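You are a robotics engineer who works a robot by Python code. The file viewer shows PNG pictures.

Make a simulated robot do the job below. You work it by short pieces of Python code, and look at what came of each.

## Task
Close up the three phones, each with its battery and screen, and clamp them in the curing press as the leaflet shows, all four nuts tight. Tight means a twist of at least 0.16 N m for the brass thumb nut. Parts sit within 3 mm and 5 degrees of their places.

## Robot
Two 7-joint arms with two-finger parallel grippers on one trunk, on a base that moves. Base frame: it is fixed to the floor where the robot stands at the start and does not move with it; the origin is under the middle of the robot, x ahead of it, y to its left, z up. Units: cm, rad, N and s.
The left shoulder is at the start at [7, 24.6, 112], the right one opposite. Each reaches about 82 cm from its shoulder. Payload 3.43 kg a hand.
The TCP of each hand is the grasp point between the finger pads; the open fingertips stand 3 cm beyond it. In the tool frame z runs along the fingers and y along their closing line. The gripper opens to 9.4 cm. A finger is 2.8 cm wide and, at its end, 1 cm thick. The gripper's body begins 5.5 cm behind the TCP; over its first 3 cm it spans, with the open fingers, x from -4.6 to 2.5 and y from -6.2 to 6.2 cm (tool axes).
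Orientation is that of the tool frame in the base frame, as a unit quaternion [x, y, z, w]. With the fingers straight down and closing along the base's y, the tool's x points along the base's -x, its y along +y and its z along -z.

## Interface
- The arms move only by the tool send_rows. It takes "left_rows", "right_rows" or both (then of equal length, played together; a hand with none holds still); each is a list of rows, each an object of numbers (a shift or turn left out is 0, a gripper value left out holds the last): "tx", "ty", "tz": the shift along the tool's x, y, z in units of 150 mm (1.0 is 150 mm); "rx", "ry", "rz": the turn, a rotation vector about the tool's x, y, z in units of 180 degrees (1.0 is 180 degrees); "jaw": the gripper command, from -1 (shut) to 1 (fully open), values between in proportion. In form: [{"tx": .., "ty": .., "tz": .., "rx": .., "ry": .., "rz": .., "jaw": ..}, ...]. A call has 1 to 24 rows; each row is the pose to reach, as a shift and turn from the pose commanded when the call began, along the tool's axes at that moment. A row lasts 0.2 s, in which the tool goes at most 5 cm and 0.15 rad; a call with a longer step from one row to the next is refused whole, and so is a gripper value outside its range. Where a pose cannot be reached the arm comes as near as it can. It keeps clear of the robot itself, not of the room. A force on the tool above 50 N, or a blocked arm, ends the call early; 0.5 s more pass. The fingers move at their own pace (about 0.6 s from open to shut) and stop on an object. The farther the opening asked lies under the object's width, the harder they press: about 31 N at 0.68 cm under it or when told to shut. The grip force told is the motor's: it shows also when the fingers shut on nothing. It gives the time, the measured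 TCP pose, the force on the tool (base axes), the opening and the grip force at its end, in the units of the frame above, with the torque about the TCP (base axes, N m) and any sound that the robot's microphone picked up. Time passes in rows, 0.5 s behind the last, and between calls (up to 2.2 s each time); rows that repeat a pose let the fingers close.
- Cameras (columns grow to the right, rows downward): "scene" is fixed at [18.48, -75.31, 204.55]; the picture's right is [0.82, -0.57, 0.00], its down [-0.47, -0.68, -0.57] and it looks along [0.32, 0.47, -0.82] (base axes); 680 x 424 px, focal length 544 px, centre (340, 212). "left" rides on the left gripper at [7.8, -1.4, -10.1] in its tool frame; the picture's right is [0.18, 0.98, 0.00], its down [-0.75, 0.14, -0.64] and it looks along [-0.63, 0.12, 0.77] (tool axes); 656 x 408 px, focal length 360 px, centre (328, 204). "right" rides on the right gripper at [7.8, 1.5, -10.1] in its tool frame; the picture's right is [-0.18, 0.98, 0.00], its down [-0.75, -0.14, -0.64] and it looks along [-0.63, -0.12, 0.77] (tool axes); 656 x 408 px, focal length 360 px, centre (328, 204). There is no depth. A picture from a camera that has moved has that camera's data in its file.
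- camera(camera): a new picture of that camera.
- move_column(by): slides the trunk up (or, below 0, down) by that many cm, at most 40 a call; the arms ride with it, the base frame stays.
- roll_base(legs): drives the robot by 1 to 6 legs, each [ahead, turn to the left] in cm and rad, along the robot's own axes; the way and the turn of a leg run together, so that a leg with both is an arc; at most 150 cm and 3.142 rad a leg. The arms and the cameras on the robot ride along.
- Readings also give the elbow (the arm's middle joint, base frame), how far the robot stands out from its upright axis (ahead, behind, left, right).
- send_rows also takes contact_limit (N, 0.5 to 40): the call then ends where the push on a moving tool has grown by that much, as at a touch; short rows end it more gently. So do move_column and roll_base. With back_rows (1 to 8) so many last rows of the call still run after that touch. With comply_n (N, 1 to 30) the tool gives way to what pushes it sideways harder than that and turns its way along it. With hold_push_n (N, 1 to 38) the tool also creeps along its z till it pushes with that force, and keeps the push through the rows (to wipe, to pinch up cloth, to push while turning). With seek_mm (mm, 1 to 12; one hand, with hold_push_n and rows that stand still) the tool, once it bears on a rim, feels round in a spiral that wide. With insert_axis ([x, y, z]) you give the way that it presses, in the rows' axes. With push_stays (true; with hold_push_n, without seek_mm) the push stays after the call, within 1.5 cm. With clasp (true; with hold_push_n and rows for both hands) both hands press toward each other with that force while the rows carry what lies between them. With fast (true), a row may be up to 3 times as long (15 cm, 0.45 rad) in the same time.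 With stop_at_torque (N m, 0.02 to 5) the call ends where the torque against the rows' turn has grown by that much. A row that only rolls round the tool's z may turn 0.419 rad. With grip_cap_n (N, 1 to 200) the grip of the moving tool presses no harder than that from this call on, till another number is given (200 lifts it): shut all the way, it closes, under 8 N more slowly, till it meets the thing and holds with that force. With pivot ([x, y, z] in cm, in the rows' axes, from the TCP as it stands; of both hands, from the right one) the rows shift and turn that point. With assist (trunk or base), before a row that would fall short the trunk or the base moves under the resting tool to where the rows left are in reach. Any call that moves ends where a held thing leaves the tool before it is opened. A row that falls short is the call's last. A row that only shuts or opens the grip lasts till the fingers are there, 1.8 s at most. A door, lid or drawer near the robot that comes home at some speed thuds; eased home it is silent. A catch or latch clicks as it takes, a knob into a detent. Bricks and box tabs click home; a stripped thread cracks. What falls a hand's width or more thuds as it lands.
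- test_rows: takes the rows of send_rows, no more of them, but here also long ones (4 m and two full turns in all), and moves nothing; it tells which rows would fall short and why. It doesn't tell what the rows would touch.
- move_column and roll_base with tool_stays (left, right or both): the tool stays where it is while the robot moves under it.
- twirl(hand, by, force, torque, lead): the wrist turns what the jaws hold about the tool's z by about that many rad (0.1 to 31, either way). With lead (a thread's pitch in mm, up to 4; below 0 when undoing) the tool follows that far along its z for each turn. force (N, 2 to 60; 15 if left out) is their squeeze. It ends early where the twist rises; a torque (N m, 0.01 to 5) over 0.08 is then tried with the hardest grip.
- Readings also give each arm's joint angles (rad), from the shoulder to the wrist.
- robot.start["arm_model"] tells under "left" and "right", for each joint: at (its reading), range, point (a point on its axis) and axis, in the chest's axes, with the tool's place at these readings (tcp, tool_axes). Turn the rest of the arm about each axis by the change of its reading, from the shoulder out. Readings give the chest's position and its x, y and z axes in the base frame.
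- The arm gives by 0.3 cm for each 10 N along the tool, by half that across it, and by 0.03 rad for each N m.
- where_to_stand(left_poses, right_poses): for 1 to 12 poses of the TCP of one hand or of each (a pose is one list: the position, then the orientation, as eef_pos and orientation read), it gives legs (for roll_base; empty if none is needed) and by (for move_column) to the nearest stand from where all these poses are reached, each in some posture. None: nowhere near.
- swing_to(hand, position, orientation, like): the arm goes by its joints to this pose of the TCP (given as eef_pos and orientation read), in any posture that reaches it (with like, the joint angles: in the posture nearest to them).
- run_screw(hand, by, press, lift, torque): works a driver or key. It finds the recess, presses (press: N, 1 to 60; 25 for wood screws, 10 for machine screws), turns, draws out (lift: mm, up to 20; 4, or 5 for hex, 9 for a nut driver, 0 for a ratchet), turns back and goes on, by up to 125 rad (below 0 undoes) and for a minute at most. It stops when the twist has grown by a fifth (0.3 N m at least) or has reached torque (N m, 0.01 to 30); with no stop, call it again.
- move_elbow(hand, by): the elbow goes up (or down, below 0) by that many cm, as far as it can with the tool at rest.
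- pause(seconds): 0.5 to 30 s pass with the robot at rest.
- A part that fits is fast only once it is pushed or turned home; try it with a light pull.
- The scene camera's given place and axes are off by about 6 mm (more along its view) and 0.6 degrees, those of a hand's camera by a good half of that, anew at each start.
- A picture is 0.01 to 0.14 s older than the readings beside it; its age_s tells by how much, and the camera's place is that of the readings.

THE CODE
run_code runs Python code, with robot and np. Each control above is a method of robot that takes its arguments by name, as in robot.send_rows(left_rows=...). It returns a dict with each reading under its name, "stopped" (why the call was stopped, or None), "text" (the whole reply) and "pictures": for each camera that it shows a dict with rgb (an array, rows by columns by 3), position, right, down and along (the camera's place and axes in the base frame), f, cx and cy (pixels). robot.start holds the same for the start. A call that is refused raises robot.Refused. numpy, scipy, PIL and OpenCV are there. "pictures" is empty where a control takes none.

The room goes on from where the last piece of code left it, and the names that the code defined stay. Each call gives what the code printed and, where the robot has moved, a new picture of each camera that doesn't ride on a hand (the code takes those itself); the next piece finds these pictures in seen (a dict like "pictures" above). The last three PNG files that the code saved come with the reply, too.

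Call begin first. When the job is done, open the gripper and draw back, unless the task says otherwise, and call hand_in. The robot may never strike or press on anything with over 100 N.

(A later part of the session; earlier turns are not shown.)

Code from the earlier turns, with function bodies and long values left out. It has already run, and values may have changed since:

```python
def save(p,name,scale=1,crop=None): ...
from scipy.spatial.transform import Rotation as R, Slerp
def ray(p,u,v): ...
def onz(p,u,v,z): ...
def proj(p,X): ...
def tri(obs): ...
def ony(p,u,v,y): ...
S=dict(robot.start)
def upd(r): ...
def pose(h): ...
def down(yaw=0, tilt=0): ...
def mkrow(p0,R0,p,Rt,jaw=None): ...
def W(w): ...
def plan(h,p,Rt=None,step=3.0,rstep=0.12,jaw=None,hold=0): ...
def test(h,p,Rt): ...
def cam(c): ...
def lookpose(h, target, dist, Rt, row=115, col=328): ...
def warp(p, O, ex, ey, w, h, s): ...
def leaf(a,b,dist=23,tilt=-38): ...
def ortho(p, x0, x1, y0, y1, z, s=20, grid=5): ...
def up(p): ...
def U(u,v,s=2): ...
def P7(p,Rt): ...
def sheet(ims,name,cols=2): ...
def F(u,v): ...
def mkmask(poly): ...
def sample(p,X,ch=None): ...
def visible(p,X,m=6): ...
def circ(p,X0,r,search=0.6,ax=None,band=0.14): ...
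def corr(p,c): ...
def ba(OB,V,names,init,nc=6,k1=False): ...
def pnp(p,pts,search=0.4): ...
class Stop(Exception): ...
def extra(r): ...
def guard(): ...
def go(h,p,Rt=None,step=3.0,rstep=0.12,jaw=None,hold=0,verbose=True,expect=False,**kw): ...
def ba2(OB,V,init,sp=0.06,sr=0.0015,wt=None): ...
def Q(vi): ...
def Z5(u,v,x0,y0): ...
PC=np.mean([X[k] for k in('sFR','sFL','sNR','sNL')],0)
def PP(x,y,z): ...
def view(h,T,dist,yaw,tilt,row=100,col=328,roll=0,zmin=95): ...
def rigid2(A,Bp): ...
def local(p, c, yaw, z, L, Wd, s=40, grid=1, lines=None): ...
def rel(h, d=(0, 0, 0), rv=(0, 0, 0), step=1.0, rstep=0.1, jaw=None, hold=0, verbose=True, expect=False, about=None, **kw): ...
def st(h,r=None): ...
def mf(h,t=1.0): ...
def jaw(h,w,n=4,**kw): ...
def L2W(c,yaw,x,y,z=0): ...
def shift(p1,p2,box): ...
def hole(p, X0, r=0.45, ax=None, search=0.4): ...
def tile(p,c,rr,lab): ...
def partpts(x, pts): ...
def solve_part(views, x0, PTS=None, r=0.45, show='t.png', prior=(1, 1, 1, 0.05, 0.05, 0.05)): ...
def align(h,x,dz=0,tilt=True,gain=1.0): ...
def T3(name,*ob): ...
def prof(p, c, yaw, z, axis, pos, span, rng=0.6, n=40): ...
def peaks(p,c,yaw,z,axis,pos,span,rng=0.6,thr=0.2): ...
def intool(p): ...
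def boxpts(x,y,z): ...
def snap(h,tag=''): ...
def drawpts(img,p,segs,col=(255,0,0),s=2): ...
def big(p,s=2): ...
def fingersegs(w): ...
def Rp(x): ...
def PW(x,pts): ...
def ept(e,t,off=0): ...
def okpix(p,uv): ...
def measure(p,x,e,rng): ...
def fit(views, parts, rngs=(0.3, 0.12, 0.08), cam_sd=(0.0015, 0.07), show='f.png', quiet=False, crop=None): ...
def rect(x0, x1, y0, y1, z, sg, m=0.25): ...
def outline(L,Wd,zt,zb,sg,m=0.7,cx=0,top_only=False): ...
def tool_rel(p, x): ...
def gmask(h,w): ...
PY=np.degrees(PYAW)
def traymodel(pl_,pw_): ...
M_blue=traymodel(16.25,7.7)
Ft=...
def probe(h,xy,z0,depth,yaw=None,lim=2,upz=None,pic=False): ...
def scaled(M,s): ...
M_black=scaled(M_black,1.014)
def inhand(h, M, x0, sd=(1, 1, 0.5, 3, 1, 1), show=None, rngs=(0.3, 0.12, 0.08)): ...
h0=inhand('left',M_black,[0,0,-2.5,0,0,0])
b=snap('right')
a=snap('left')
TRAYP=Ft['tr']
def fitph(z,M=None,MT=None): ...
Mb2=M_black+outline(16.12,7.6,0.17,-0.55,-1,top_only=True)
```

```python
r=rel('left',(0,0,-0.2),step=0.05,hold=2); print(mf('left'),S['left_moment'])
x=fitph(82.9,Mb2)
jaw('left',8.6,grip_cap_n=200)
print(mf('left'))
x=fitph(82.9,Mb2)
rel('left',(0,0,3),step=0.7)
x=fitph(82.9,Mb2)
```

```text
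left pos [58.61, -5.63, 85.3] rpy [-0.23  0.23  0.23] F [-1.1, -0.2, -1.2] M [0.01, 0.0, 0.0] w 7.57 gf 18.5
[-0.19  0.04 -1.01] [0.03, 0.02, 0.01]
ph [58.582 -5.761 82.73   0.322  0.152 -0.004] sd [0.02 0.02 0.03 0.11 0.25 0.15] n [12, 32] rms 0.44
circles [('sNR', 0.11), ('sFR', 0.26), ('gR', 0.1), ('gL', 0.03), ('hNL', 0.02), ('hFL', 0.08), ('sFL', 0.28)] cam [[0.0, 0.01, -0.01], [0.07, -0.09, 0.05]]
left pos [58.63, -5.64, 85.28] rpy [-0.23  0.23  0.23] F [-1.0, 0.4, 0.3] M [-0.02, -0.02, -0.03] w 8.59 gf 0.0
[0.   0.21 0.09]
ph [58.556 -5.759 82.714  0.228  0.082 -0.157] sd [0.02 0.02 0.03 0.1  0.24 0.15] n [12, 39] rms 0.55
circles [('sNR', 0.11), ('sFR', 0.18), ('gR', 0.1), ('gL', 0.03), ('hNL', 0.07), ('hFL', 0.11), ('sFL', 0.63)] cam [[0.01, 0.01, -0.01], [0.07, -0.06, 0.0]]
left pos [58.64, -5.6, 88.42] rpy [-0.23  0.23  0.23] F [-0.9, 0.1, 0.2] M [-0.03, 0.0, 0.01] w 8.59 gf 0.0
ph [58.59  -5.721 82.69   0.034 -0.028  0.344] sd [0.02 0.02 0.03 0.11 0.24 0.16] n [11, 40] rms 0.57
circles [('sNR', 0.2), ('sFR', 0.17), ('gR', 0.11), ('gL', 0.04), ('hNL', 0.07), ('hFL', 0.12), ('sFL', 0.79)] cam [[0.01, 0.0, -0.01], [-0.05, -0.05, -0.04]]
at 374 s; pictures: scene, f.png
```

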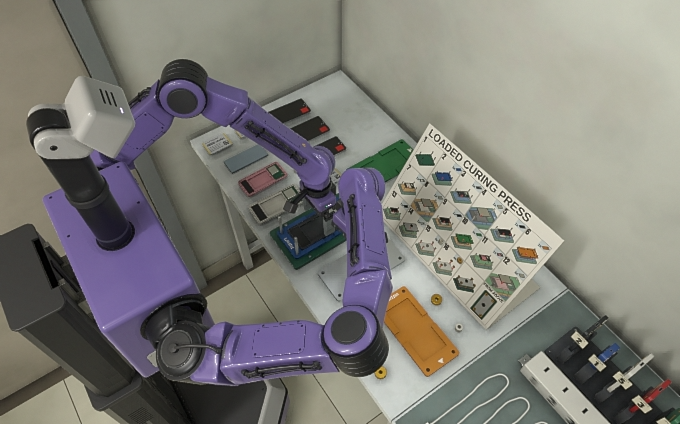

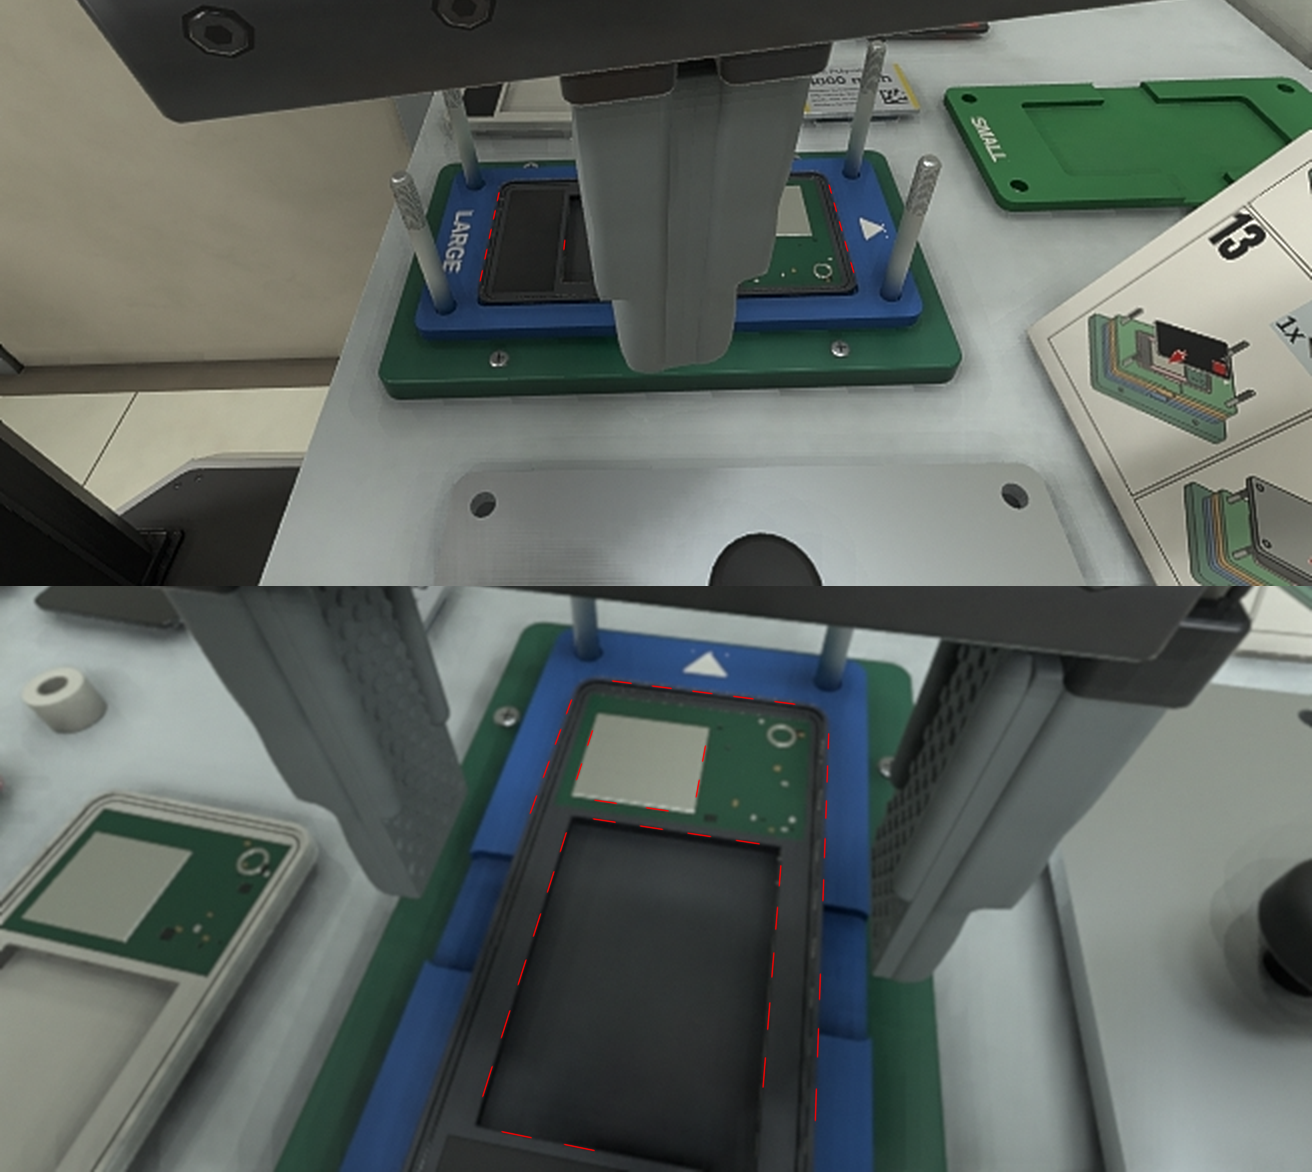

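```python
rel('left',(0,0,9),step=2,verbose=False)
go('left',[52,24,97],down(60),jaw=1,verbose=False)
go('right',[58.5,-12,99],down(90,0),jaw=1,step=2,verbose=False)
r1=view('right',[58.6,-5.7,82.7],25,90,12,row=62,zmin=95.5); st('right')
r2=view('right',[60,-5.7,82.7],25,0,10,row=85,zmin=95.5); st('right')
Fs=fit([(p,['sNR','sFR','sNL','sFL'],['ph']) for p in (r1,r2)],{'ph':(Mb2,x,[1,1,.3,3,.1,.1])})
Qr=fit.last[2]; xb=Fs['ph']
sheet([local(q,xb,xb[3],xb[2],20,10.5,62,grid=0) for q in Qr],'a.png',1)
for q in Qr:
    print(Rp(xb).inv().apply(q['position']-xb[:3]))
    for ax,pos,span in [('y',3.6,(2.5,6)),('y',-3.6,(2.5,6)),('y',2.7,(-3,2)),('y',-2.7,(-3,2)),('x',7.8,(-2,2)),('x',-7.8,(-2,2)),('x',3,(-2,2)),('x',-4.5,(-2,2))]:
        print(' ',ax,pos,peaks(q,xb,xb[3],xb[2],ax,pos,span,0.45,0.6))
```

```text
right pos [58.81, -3.0, 96.01] rpy [ 0.1  11.94 90.17] F [0.5, -0.3, -0.2] M [-0.03, -0.02, -0.03] w 9.41 gf 0.2
right pos [60.98, -5.31, 95.88] rpy [-0.11 10.33  0.11] F [0.1, -0.9, 0.0] M [0.0, 0.0, -0.03] w 9.41 gf 0.1
ph [58.626 -5.725 82.42  -0.119 -0.009  0.403] sd [0.02 0.02 0.04 0.1  0.1  0.1 ] n [40, 30] rms 0.49
circles [('sFL', 0.14), ('sFR', 0.18), ('sFL', 0.16)] cam [[-0.09, -0.01, 0.13], [0.04, -0.06, -0.16]]
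[-1.549 -2.332 24.739]
  y 3.6 [(3.32, -1.3), (3.4, 1.7), (3.52, -5.5), (3.61, 5.3), (3.71, -3.9), (3.79, 4.3), (3.87, -2.5), (3.95, 3.4)]
  y -3.6 [(-3.82, -2.8), (-3.77, 2.9), (-3.69, -4.9), (-3.62, 3.1), (-3.53, -10.0), (-3.45, 10.7), (-3.31, -2.4), (-3.24, 2.7)]
  y 2.7 [(2.43, -0.8), (2.68, -4.3), (2.78, 6.7)]
  y -2.7 [(-2.81, -5.6), (-2.73, 1.3), (-2.51, 0.9)]
  x 7.8 [(7.49, -1.9), (7.57, 2.2), (7.8, -4.9), (7.89, 4.7), (7.99, -4.8), (8.08, 5.3), (8.22, 3.5)]
  x -7.8 [(-8.22, -1.7), (-8.12, -5.1), (-8.04, 5.1), (-7.93, -5.4), (-7.85, 5.6), (-7.61, -2.7), (-7.54, 0.6)]
  x 3 [(2.92, -3.0), (3.02, 6.3), (3.22, -1.4), (3.3, 1.5), (3.41, -0.7)]
  x -4.5 [(-4.91, 4.1), (-4.69, -6.7), (-4.59, 2.0), (-4.32, 1.0), (-4.12, 0.6)]
[-3.076  1.89  24.58 ]
  y 3.6 [(3.28, -1.2), (3.36, 1.6), (3.49, -5.8), (3.58, 5.6), (3.67, -1.2), (3.75, 1.6), (3.83, -5.0), (3.92, 6.7)]
  y -3.6 [(-3.93, -3.4), (-3.8, -4.6), (-3.71, 3.5), (-3.61, -5.6), (-3.52, 5.9), (-3.39, -1.4), (-3.31, 0.9)]
  y 2.7 [(2.43, -0.7), (2.76, 2.5)]
  y -2.7 [(-2.86, -8.0), (-2.76, 2.7), (-2.46, 0.8)]
  x 7.8 [(7.5, -1.1), (7.59, 1.7), (7.82, -3.0), (7.91, 3.3), (8.0, -4.9), (8.1, 5.4), (8.22, 2.2)]
  x -7.8 []
  x 3 [(2.64, -0.7), (2.89, -2.9), (3.0, 6.8), (3.12, -0.7), (3.23, -1.2)]
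  x -4.5 []
at 385 s; pictures: scene, f.png, a.png
```

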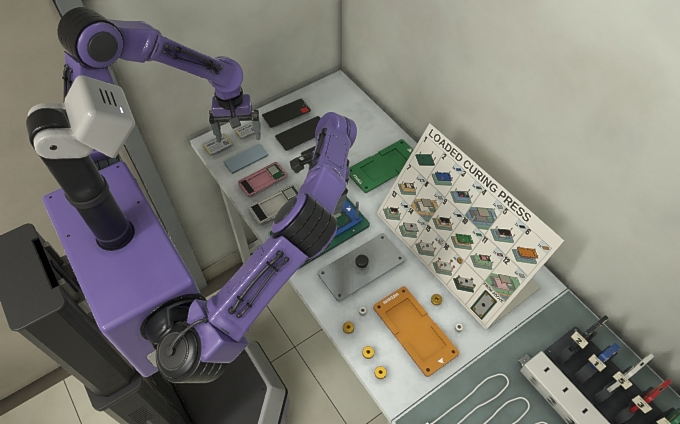

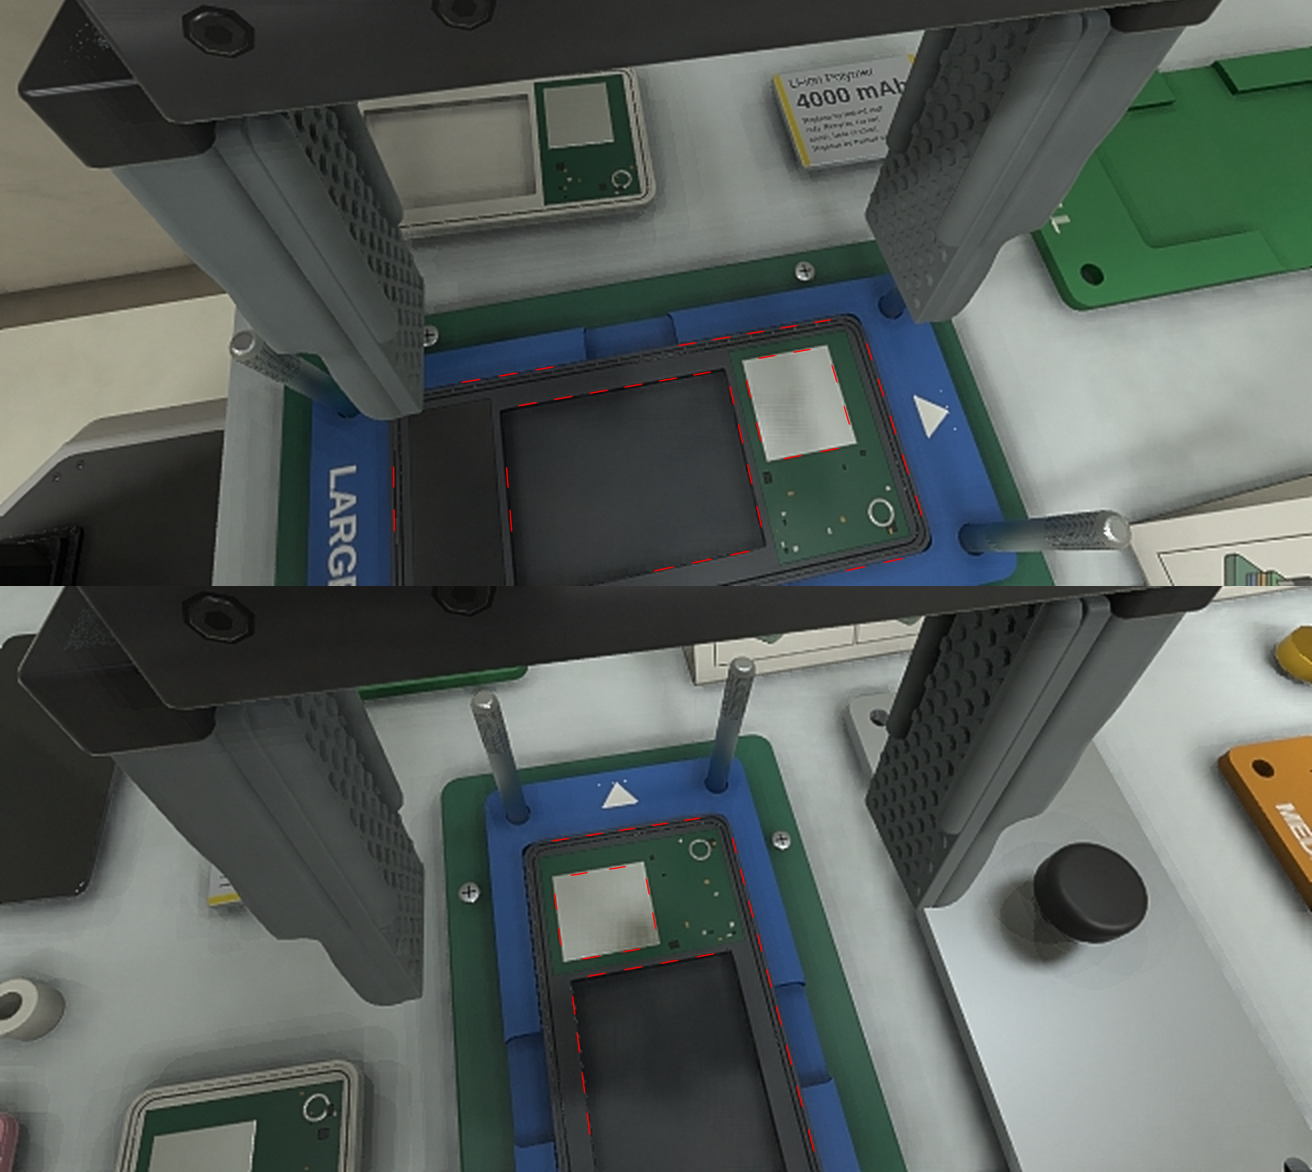

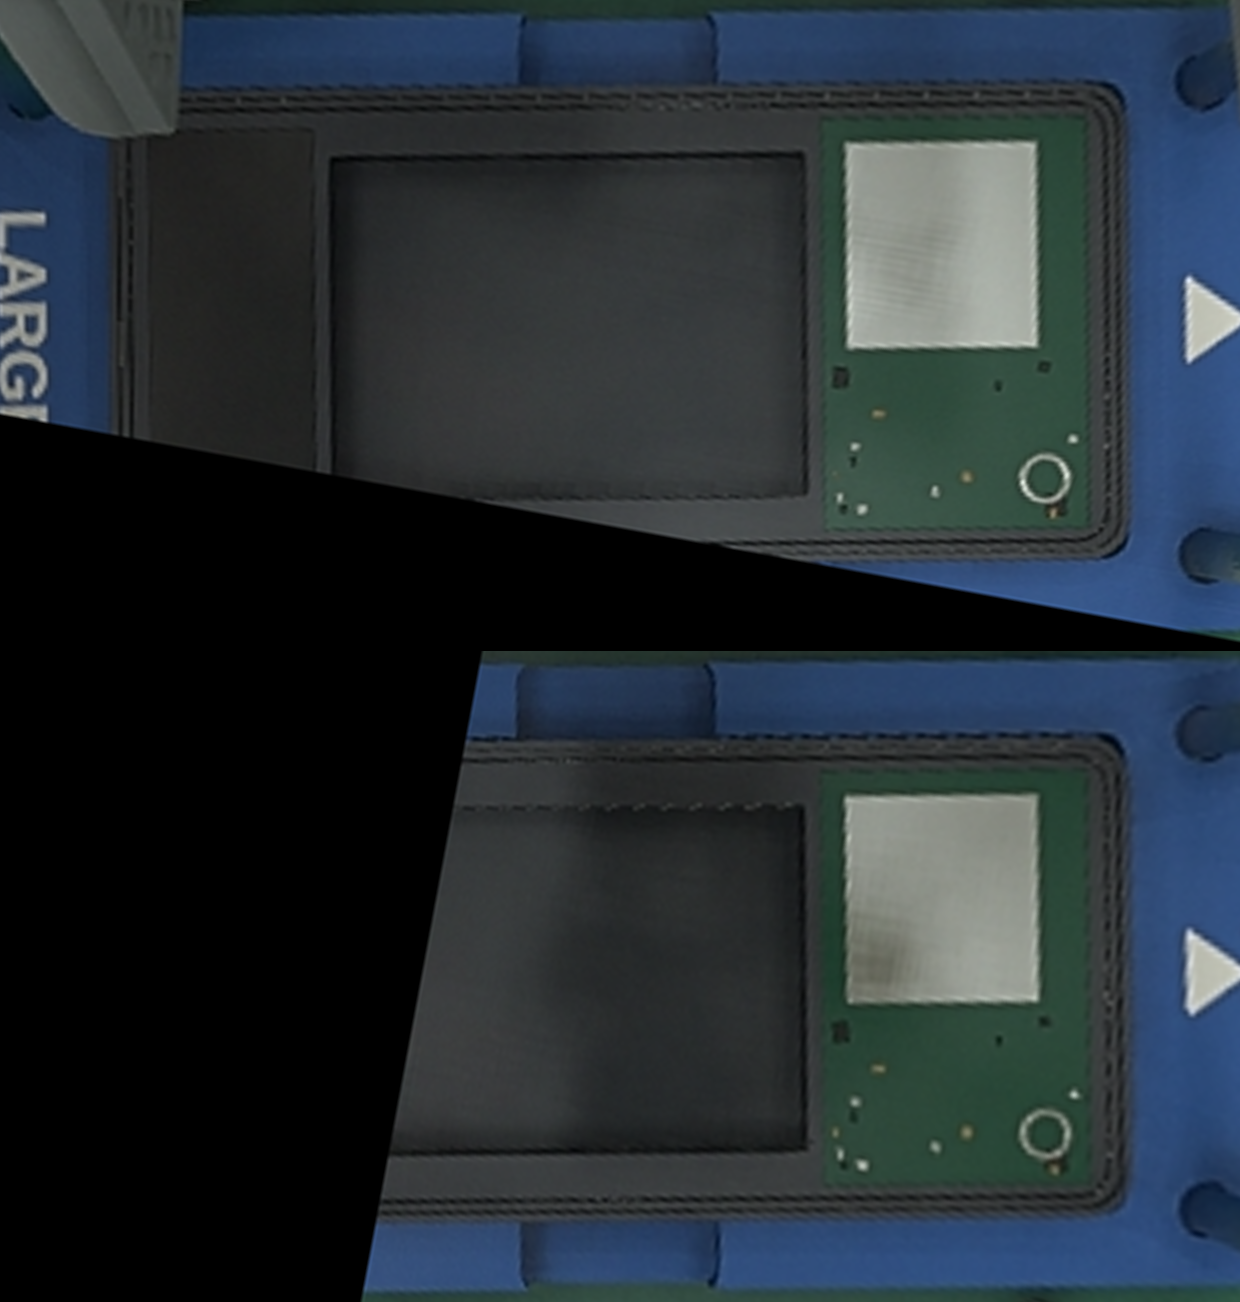

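```python
PH=np.array([58.60,-5.73,82.70,0.2,0,0])
go('right',[58.5,-24,100],down(60,-4),step=2,verbose=False)
go('right',[58.5,-24,100],down(100,-8),step=2,verbose=False)
go('left',[50.5,33,93],down(90),step=2,hold=3); print(S['left_elbow'],S['stands out'])
c1=snap('left')
go('left',[50,36.5,87],down(90),step=1,hold=3,contact_limit=4); print(S['left_elbow'],S['stands out'])
c2=snap('left'); save(up(c2),'a.png',2)
cb=(49.8,37.5)
sheet([local(p,cb,0,81.15,10,8,65) for p in (c1,c2)],'b.png')
for q in (c1,c2):
    print(q['position'])
    for ax,pos,span in [('y',2.6,(-3,3)),('y',-2.6,(-3,3)),('x',3.6,(-2,2)),('x',-3.6,(-2,2))]:
        print(' ',ax,pos,peaks(q,cb,0,81.15,ax,pos,span,0.8,0.8))
```

```text
left pos [50.48, 33.02, 93.21] rpy [-0.   -0.49 90.24] F [0.5, 0.4, -0.6] M [-0.01, -0.01, 0.01] w 9.36 gf 0.0
[30.28, 23.1, 137.05] [55.7, 27.2, 46.3, 50.8]
left pos [49.95, 36.44, 86.97] rpy [-0.    0.32 89.76] F [-0.3, 0.3, -0.2] M [-0.01, 0.01, -0.01] w 9.36 gf 0.1
[33.29, 27.54, 133.53] [55.7, 27.2, 50.2, 50.8]
[ 52.01   25.609 102.815]
  y 2.6 [(2.1, 1.8), (2.61, -1.1)]
  y -2.6 [(-3.34, -1.3), (-3.21, -1.6), (-2.76, 5.0), (-2.01, -4.8), (-1.83, 2.3)]
  x 3.6 [(3.15, 1.3), (3.36, -4.6), (3.7, -5.9), (3.85, 1.2), (4.07, 1.6), (4.11, 1.6)]
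  x -3.6 [(-4.35, -1.3), (-4.07, -0.9), (-4.01, -0.9), (-3.74, -3.6), (-3.49, 4.2), (-3.09, -1.9)]
[51.283 29.005 96.731]
  y 2.6 [(2.04, 1.8), (2.8, 1.1), (3.02, 1.0), (3.24, 0.8)]
  y -2.6 [(-3.28, -1.2), (-3.15, -1.4), (-2.98, 4.7), (-2.85, 3.3), (-2.1, -6.6), (-1.99, 2.5), (-1.87, 2.7)]
  x 3.6 [(3.0, 1.8), (3.2, -6.1), (3.45, 5.3), (3.54, -6.9), (3.91, 1.5), (4.05, 1.1), (4.32, 1.8)]
  x -3.6 [(-4.26, -0.9), (-3.98, -5.3), (-3.73, 6.1), (-3.32, -2.7), (-2.94, -2.1), (-2.82, 1.4)]
at 395 s; pictures: scene, a.png, b.png
```

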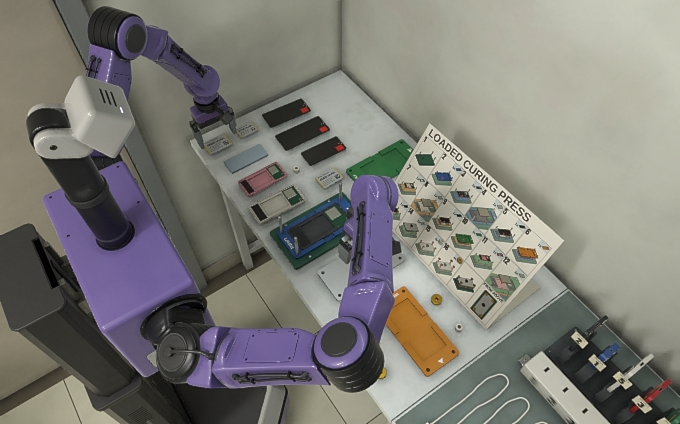

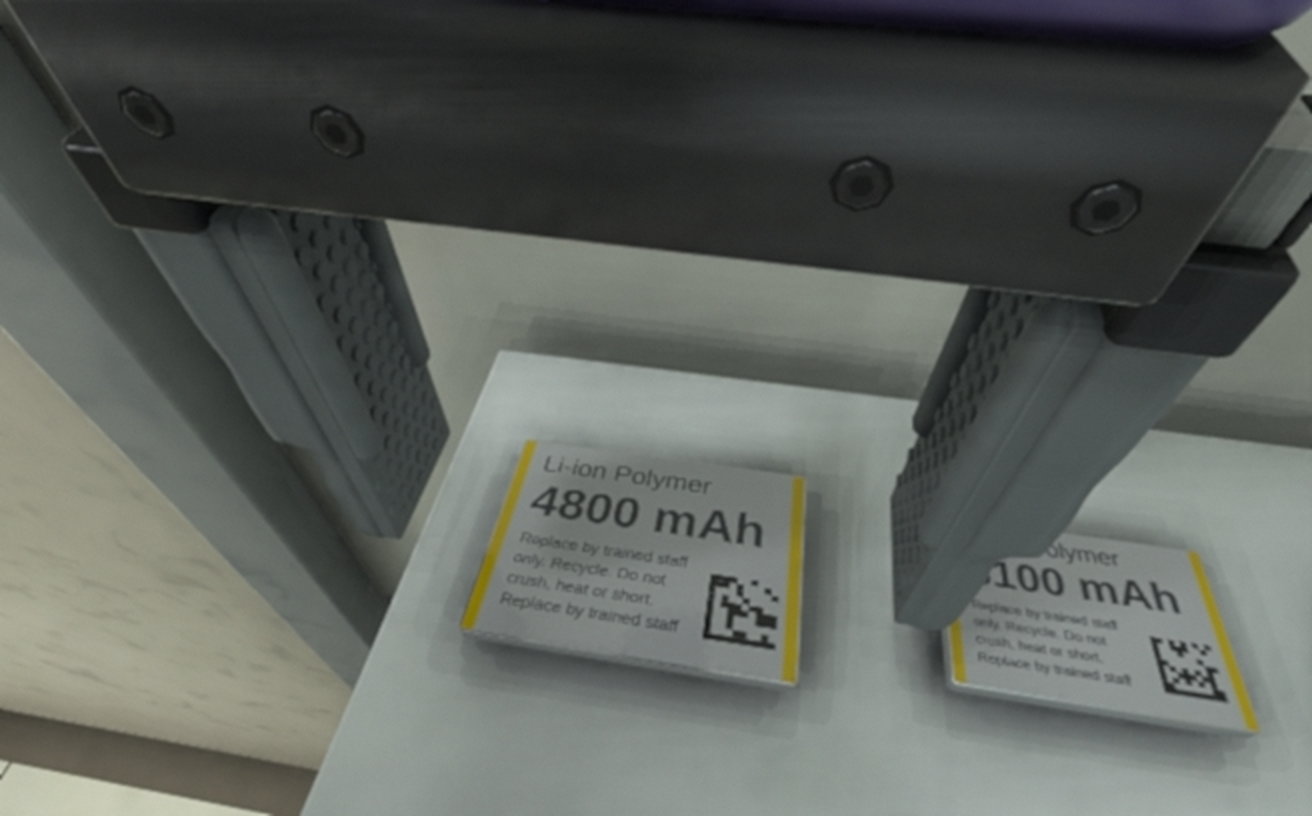

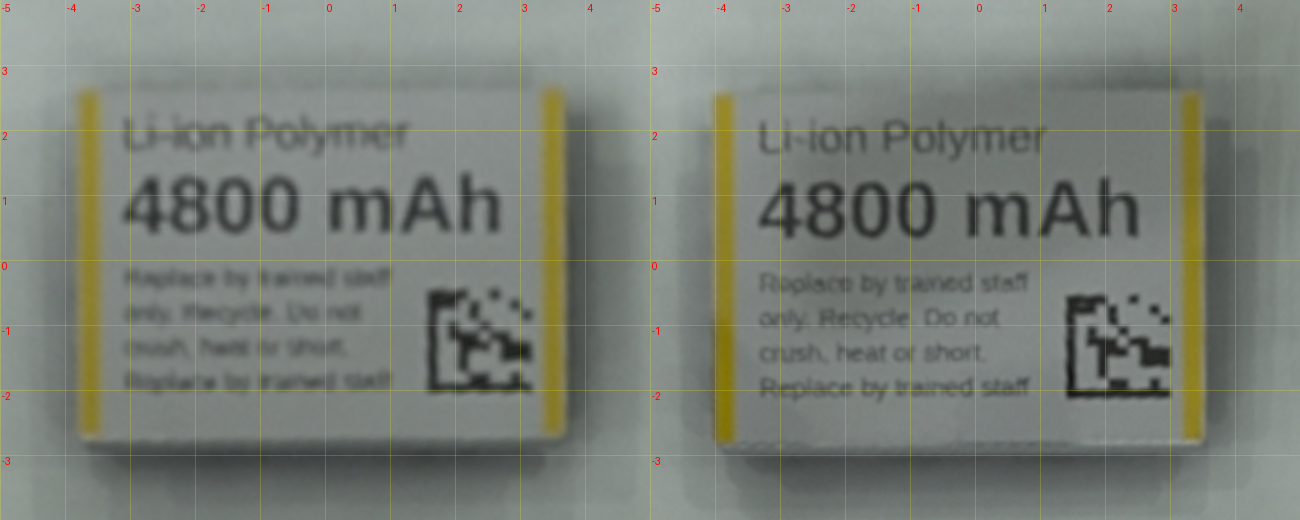

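```python
jaw('left',0.4)
zb,pb=probe('left',(49.7,37.35),85.0,1.3,90,lim=2.5,pic=True)
print(tool_rel(pb,[0,0,0])[2],S['stands out'])
go('left',[49.7,37.35,85.6],down(90),jaw=W(8.5),hold=4)
c3=snap('left'); save(up(c3),'a.png',2)
zt=(zb+tool_rel(pb,[0,0,0])[2][2])/2-3.0; print('top',zt)
cb=(49.7,37.35)
save(local(c3,cb,0,zt,10,8,110),'b.png')
for ax,pos,span in [('y',2.6,(3.45,3.6)),('y',-2.6,(3.45,3.6)),('y',2.6,(-3.65,-3.5)),('y',-2.6,(-3.65,-3.5)),('x',3.6,(-2,2)),('x',-3.6,(-2,2)),('x',1.6,(-1.8,-0.6)),('y',-1.9,(1.7,3))]:
    print(' ',ax,pos,peaks(c3,cb,0,zt,ax,pos,span,0.5,0.8))
```

```text
left pos [49.97, 36.47, 86.92] rpy [ 0.08  0.24 89.76] F [0.9, 0.1, -0.1] M [-0.03, 0.03, 0.02] w 0.44 gf 0.0
['stopped in row 18 (left hand): the force on the tool changed by as much as was asked; the commanded pose now l']
touch [49.72, 37.35, 84.19] [-0.02 -0.37  0.33]
[49.76  37.299 83.957] [55.7, 27.2, 51.0, 50.8]
left pos [49.64, 37.3, 85.69] rpy [ 0.08 -0.08 90.08] F [0.5, -0.2, -0.1] M [-0.01, 0.01, 0.0] w 8.54 gf 0.1
top 81.07330057028571
  y 2.6 [(2.61, 3.4), (2.68, -2.6), (2.84, 1.3)]
  y -2.6 [(-3.07, -1.3), (-2.69, -9.1)]
  y 2.6 [(2.35, 1.0), (2.61, 5.1)]
  y -2.6 [(-3.06, -1.4), (-2.83, 2.5), (-2.73, -6.5)]
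  x 3.6 [(3.21, 2.1), (3.41, -7.0), (3.66, 5.5), (3.74, -6.9), (3.94, -1.4), (4.07, 1.9)]
  x -3.6 [(-3.79, -5.6), (-3.51, 5.6), (-3.12, -1.9)]
  x 1.6 [(1.61, -16.9), (1.75, 14.4), (1.93, -4.3), (2.08, -1.6)]
  y -1.9 [(-2.04, -20.4), (-1.93, 14.2), (-1.77, 4.6), (-1.57, -3.2), (-1.43, -3.6)]
at 404 s; pictures: scene, a.png, b.png
```

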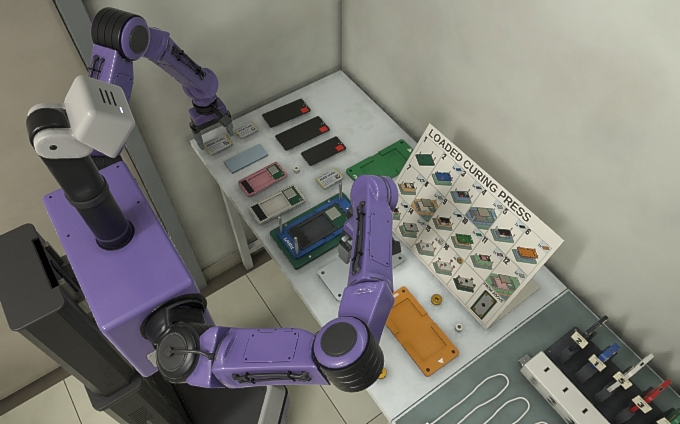

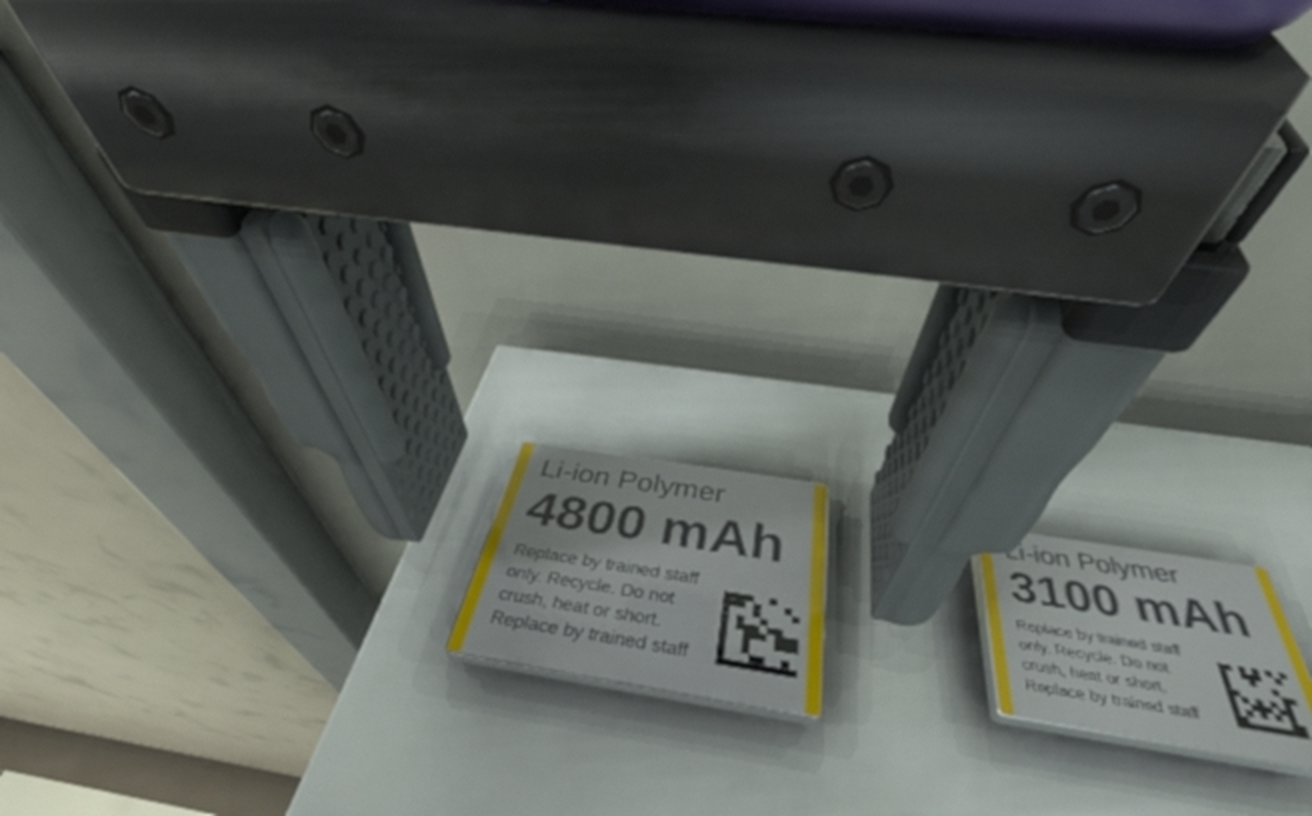

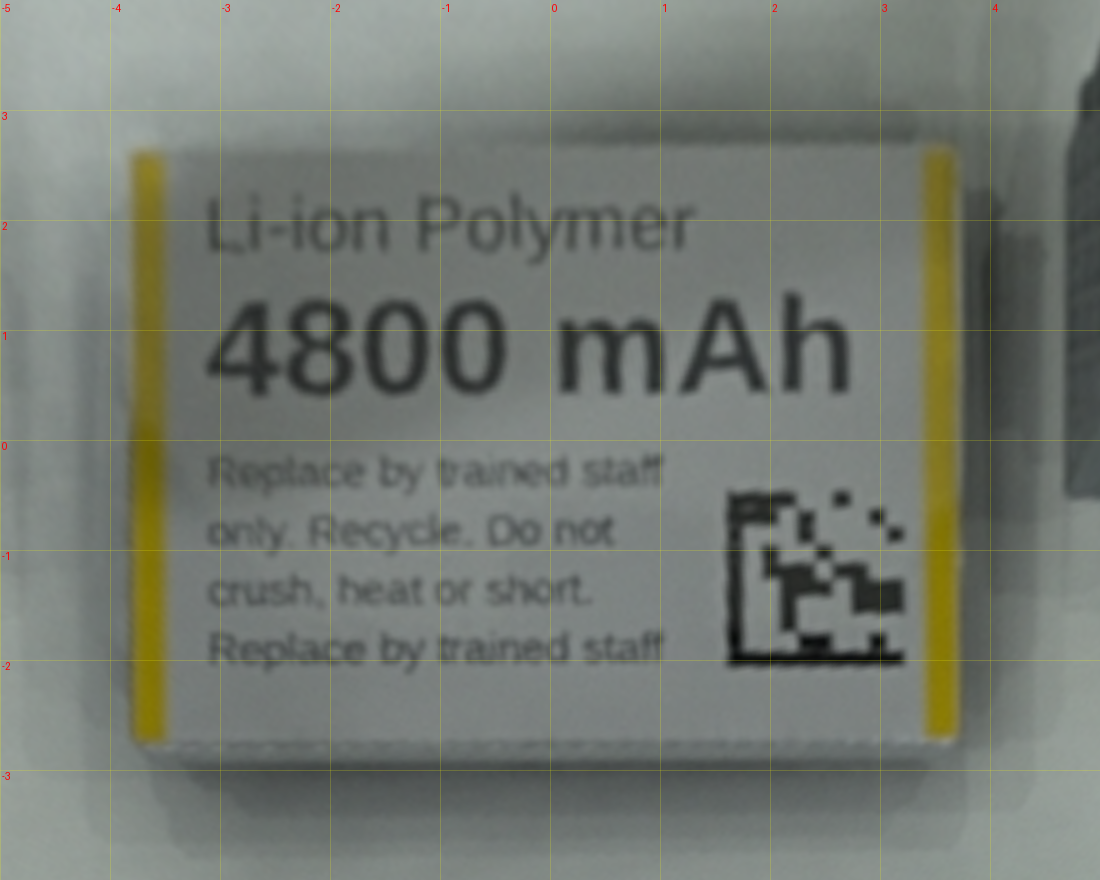

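```python
def batmodel(xi,ye,qx,qy,qs):
    E=[('x',-xi,-ye+0.2,ye-0.2,0,1),('x',xi,-ye+0.2,ye-0.2,0,-1)]
    for s in(1,-1):
        a0,a1=sorted((s*(xi+0.07),s*(xi+0.17))); E+=[('y',ye,a0,a1,0,1),('y',-ye,a0,a1,0,-1)]
    E+=[('x',qx,qy+0.1,qy+qs-0.1,0,-1),('y',qy,qx+0.1,qx+qs/2,0,-1),('y',qy,qx+qs/2,qx+qs-0.1,0,-1)]
    return E
M_b48=batmodel(3.46,2.66,1.65,-2.00,1.57)
hb=inhand('left',M_b48,[0,0,-4.55,-90,0,0],sd=(1,1,.5,3,.1,.1),rngs=(0.2,0.1,0.08))
def tmove(h,dx,dy,dz,dyaw=0,**kw):
    e=(pose(h)[1]*down(0).inv()).as_euler('xyz')[2]
    return rel(h,R.from_euler('z',e).apply([dx,dy,dz]),rv=(0,0,np.radians(dyaw)),**kw)
tmove('left',hb[0],hb[1],0,hb[3]+90,hold=1,verbose=False)
tmove('left',0,0,hb[2]+2.67,step=0.25,contact_limit=3,hold=2)
hb=inhand('left',M_b48,[0,0,-2.67,-90,0,0],sd=(1,1,.5,3,.1,.1),rngs=(0.2,0.1,0.08),show='f.png')
```

```text
in hand [ -0.003   0.019  -4.461 -89.945  -0.005   0.011] n 15 rms 0.17
left pos [49.61, 37.54, 83.74] rpy [ 0.08 -0.08 90.08] F [-0.5, -0.4, -0.8] M [-0.02, 0.0, -0.01] w 8.54 gf 0.0
in hand [ -0.004   0.093  -2.556 -89.944   0.002   0.006] n 15 rms 0.13
at 407 s; pictures: scene, f.png
```

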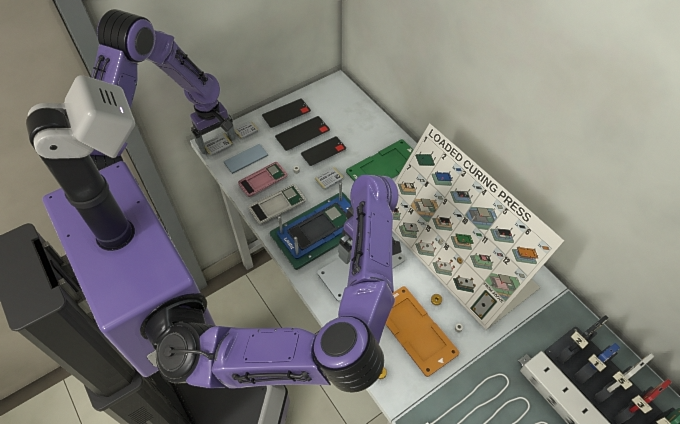

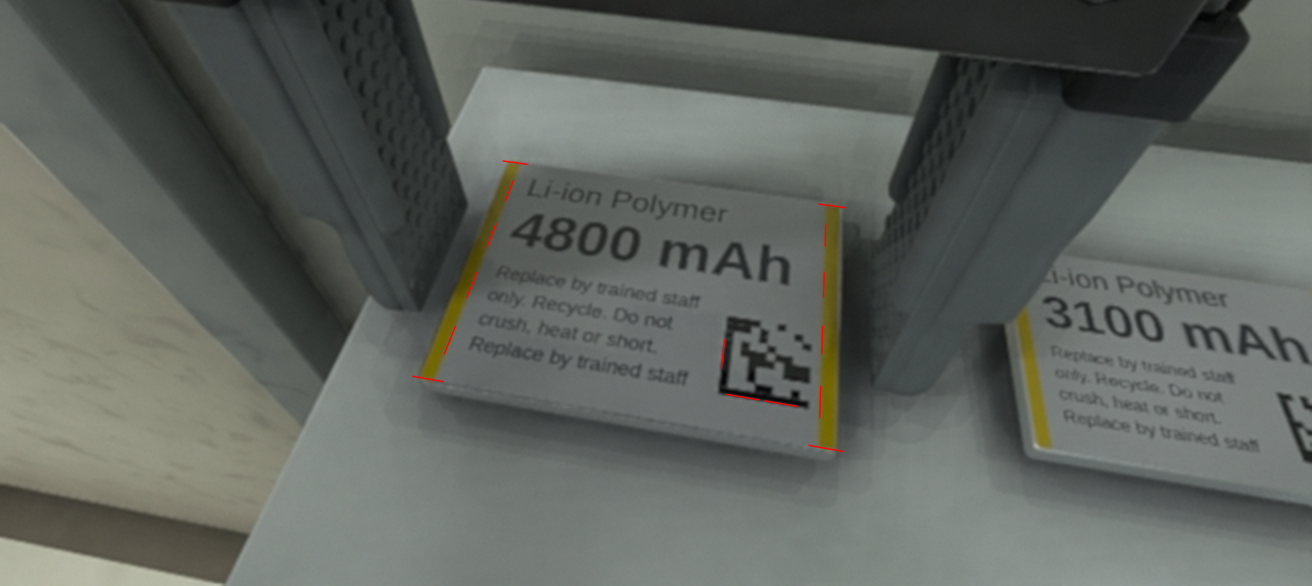

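```python
def inhand(h,M,x0,sd=(1,1,.5,3,1,1),show=None,rngs=(0.3,0.12,0.08),p=None):
    p=snap(h) if p is None else p; q=intool(p); Rd=down(0)
    q=dict(q); q['position']=Rd.apply(q['position']); 
    for k in('right','down','along'): q[k]=Rd.apply(q[k])
    F_=fit([(q,[],['p'])],{'p':(M,x0,sd)},cam_sd=(1e-5,1e-4),show=show,quiet=True,rngs=rngs)
    ob,e,_=fit.last; print('in hand',np.round(F_['p'],3),'n',len(ob),'rms',np.round(np.sqrt(np.mean(e**2)),2)); inhand.q=q; return F_['p']
BS=dict(sd=(1,1,.5,3,.1,.1),rngs=(0.2,0.1,0.08))
ht=inhand('left',M_b48,[0,0,-2.9,-90,0,0],p=pb,**BS)
tmove('left',0,hb[1],hb[2]-ht[2]-0.3 if abs(hb[2]-ht[2]-0.3)>0.04 else 0,hold=2,verbose=False)
hb=inhand('left',M_b48,hb,**BS)
jaw('left',0,n=8,grip_cap_n=10)
hb=inhand('left',M_b48,hb,**BS)
rel('left',(0,0,0.5),step=0.15,hold=1); print(mf('left'))
BS2=dict(sd=(1,1,.5,3,2,2),rngs=(0.2,0.1,0.08))
h1=inhand('left',M_b48,hb,**BS2); print(mf('left',6)); h2=inhand('left',M_b48,hb,**BS2)
```

```text
in hand [  0.098   0.146  -2.948 -89.961   0.017  -0.012] n 12 rms 0.13
in hand [  0.091   0.037  -2.668 -89.874   0.      0.014] n 15 rms 0.23
left pos [49.67, 37.33, 83.99] rpy [ 0.08 -0.08 90.08] F [0.6, -0.7, 0.0] M [-0.01, -0.02, 0.0] w 7.47 gf 8.9
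in hand [  0.077   0.063  -2.64  -89.867   0.003   0.026] n 11 rms 0.17
left pos [49.45, 37.24, 84.36] rpy [ 0.08 -0.08 90.08] F [0.0, 0.8, -0.9] M [-0.04, 0.0, -0.01] w 7.47 gf 9.1
[ 0.18  0.19 -0.67]
in hand [  0.077   0.062  -2.638 -89.671   0.214   0.376] n 11 rms 0.13
[ 0.03  0.   -0.59]
in hand [  0.079   0.061  -2.645 -89.676   0.22    0.361] n 11 rms 0.15
at 418 s; pictures: scene
```

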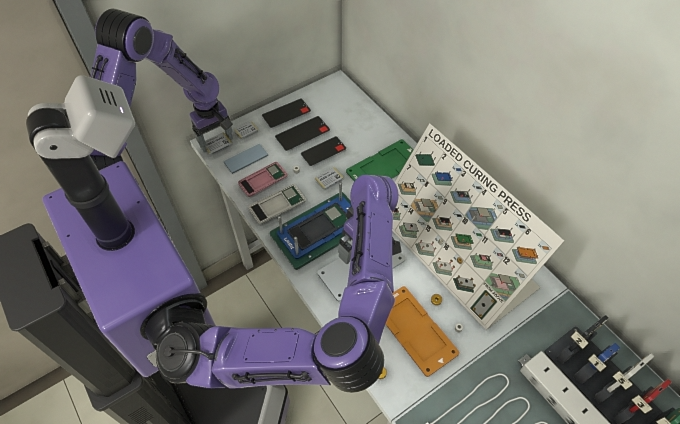

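```python
go('right',[58.5,-32,102],down(100,-8),step=2,verbose=False)
rel('left',(0,-1,2),step=0.4,verbose=False)
go('left',[54,22,87.5],down(90),step=1.0,verbose=False)
inhand('left',M_b48,hb,**BS2)
go('left',[56,10,96],down(90),step=1.0,verbose=False)
BAY=PW(PH,[-0.826,0,0]); print(BAY)
go('left',[BAY[0],BAY[1]-0.08,95],down(90),step=1.0,hold=2)
inhand('left',M_b48,hb,**BS2)
rel('left',(0,0,-8.4),step=0.5,contact_limit=3,hold=1)
a=snap('left'); save(up(a),'a.png',2); print(S['left_elbow'])
```

```text
in hand [  0.091   0.058  -2.657 -89.868   0.231  -0.024] n 11 rms 0.14
[57.774 -5.733 82.7  ]
left pos [57.81, -5.85, 94.98] rpy [-0.24  0.24 90.08] F [0.3, 0.3, -0.9] M [0.06, -0.02, 0.0] w 7.47 gf 8.2
in hand [  0.112   0.055  -2.698 -89.908   0.436  -0.451] n 11 rms 0.21
left pos [57.96, -5.84, 86.65] rpy [-0.32  0.32 90.08] F [0.1, 0.7, -0.5] M [-0.03, -0.03, -0.01] w 7.47 gf 8.7
[38.19, 7.83, 129.39]
at 437 s; pictures: scene, a.png
```

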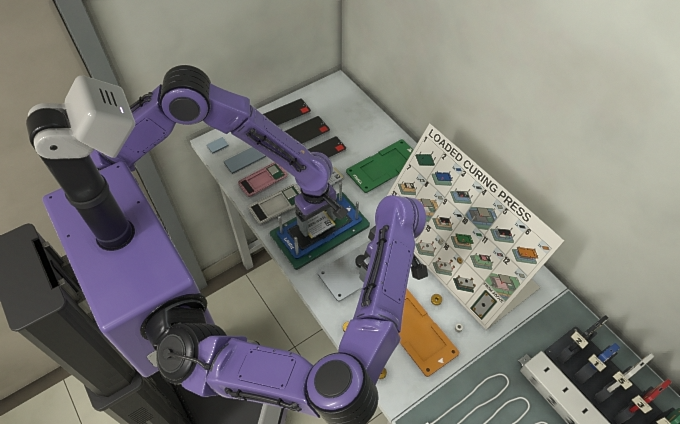

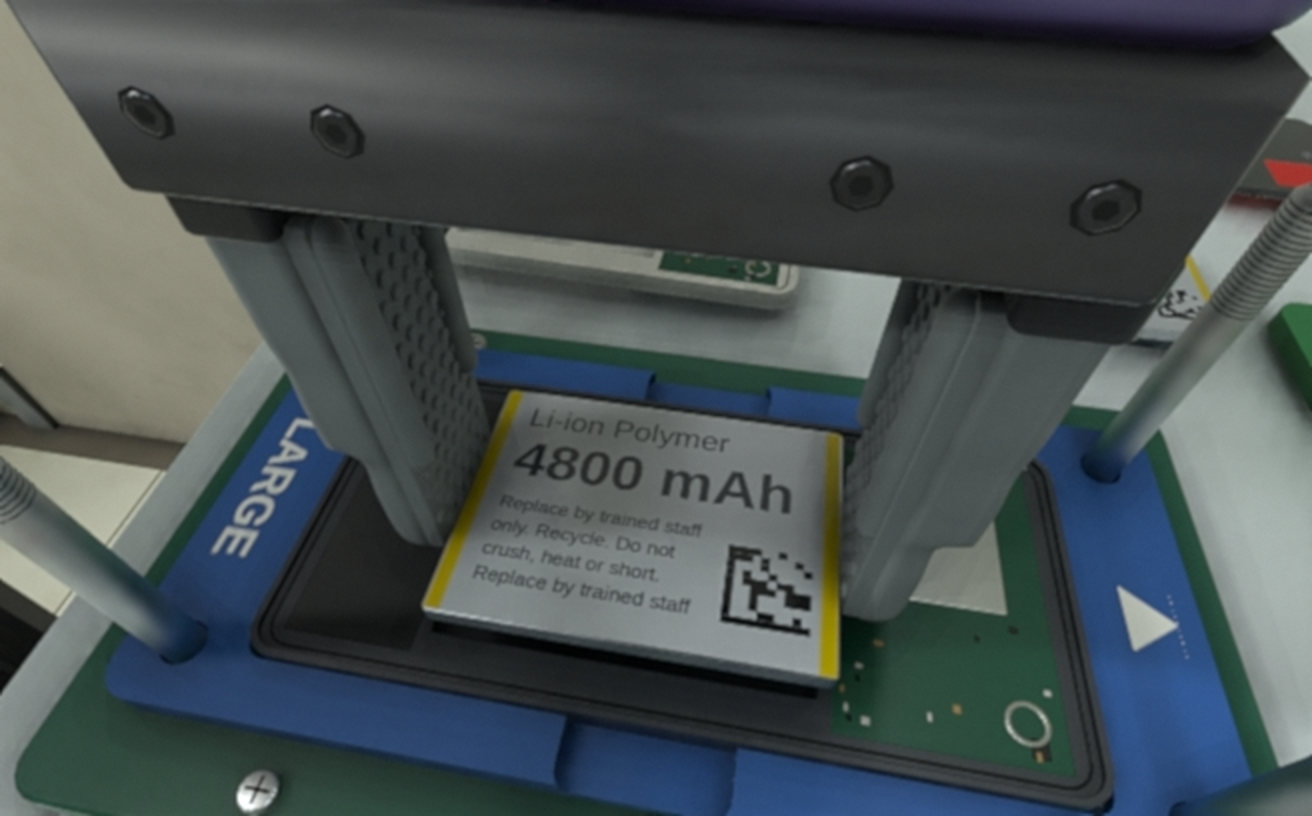

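```python
hb=inhand('left',M_b48,hb,p=a,**BS2)
M_black2=[('y',-2.765,-4.2,2.6,0,-1),('x',6.68,-0.2,2.0,0,-1),('y',-0.375,4.9,6.5,0,1),('x',-4.64,-2.7,-2.3,0,-1),('x',2.99,-2.7,-2.3,0,1)]
M_tout=[('x',-10.6,-2.5,3,0,0,-1,'far'),('x',10.6,-2.5,3,0,0,1,'far'),('y',5.0,-8,-2,0,0,1,'far'),('y',5.0,2,8,0,0,1,'far'),('x',-1.55,-4.9,-4.0,0,0),('x',1.55,-4.9,-4.0,0,0)]
F_=fit([(a,['sNR'],['ba','ph','tr'])],{'ba':(M_b48,[57.8,-5.75,83.95,0.1,0,0],[1,1,.3,3,1,1]),'ph':(M_black2,PH,[.03,.03,.03,.15,.01,.01]),'tr':(M_tout,TRAYP,[.02,.02,.02,.1,.01,.01])},rngs=(0.25,0.12,0.08))
q=fit.last[2][0]
print(Rp(F_['ph']).inv().apply(F_['ba'][:3]-F_['ph'][:3])-[-0.826,0,0],F_['ba'][3]-F_['ph'][3])
save(local(q,F_['ph'],F_['ph'][3],F_['ph'][2],20,10,65,grid=0,lines=[(-4.636,2.984,-2.765,2.765)]),'a.png')
```

```text
in hand [  0.103   0.053  -2.706 -89.898  -0.352  -0.135] n 11 rms 0.17
ba [57.961 -5.807 83.956  0.305 -0.416 -0.247] sd [0.02 0.05 0.09 0.25 0.67 0.46] n [11] rms 0.17
ph [58.61  -5.712 82.696  0.289  0.    -0.   ] sd [0.02 0.02 0.03 0.13 0.01 0.01] n [8] rms 0.19
tr [58.606 -5.722 82.627  0.168 -0.    -0.   ] sd [0.02 0.02 0.02 0.09 0.01 0.01] n [14] rms 0.11
circles [] cam [[0.04, -0.17, -0.14]]
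[ 0.177 -0.091  1.26 ] 0.015827879538358902
at 437 s; pictures: f.png, a.png
```

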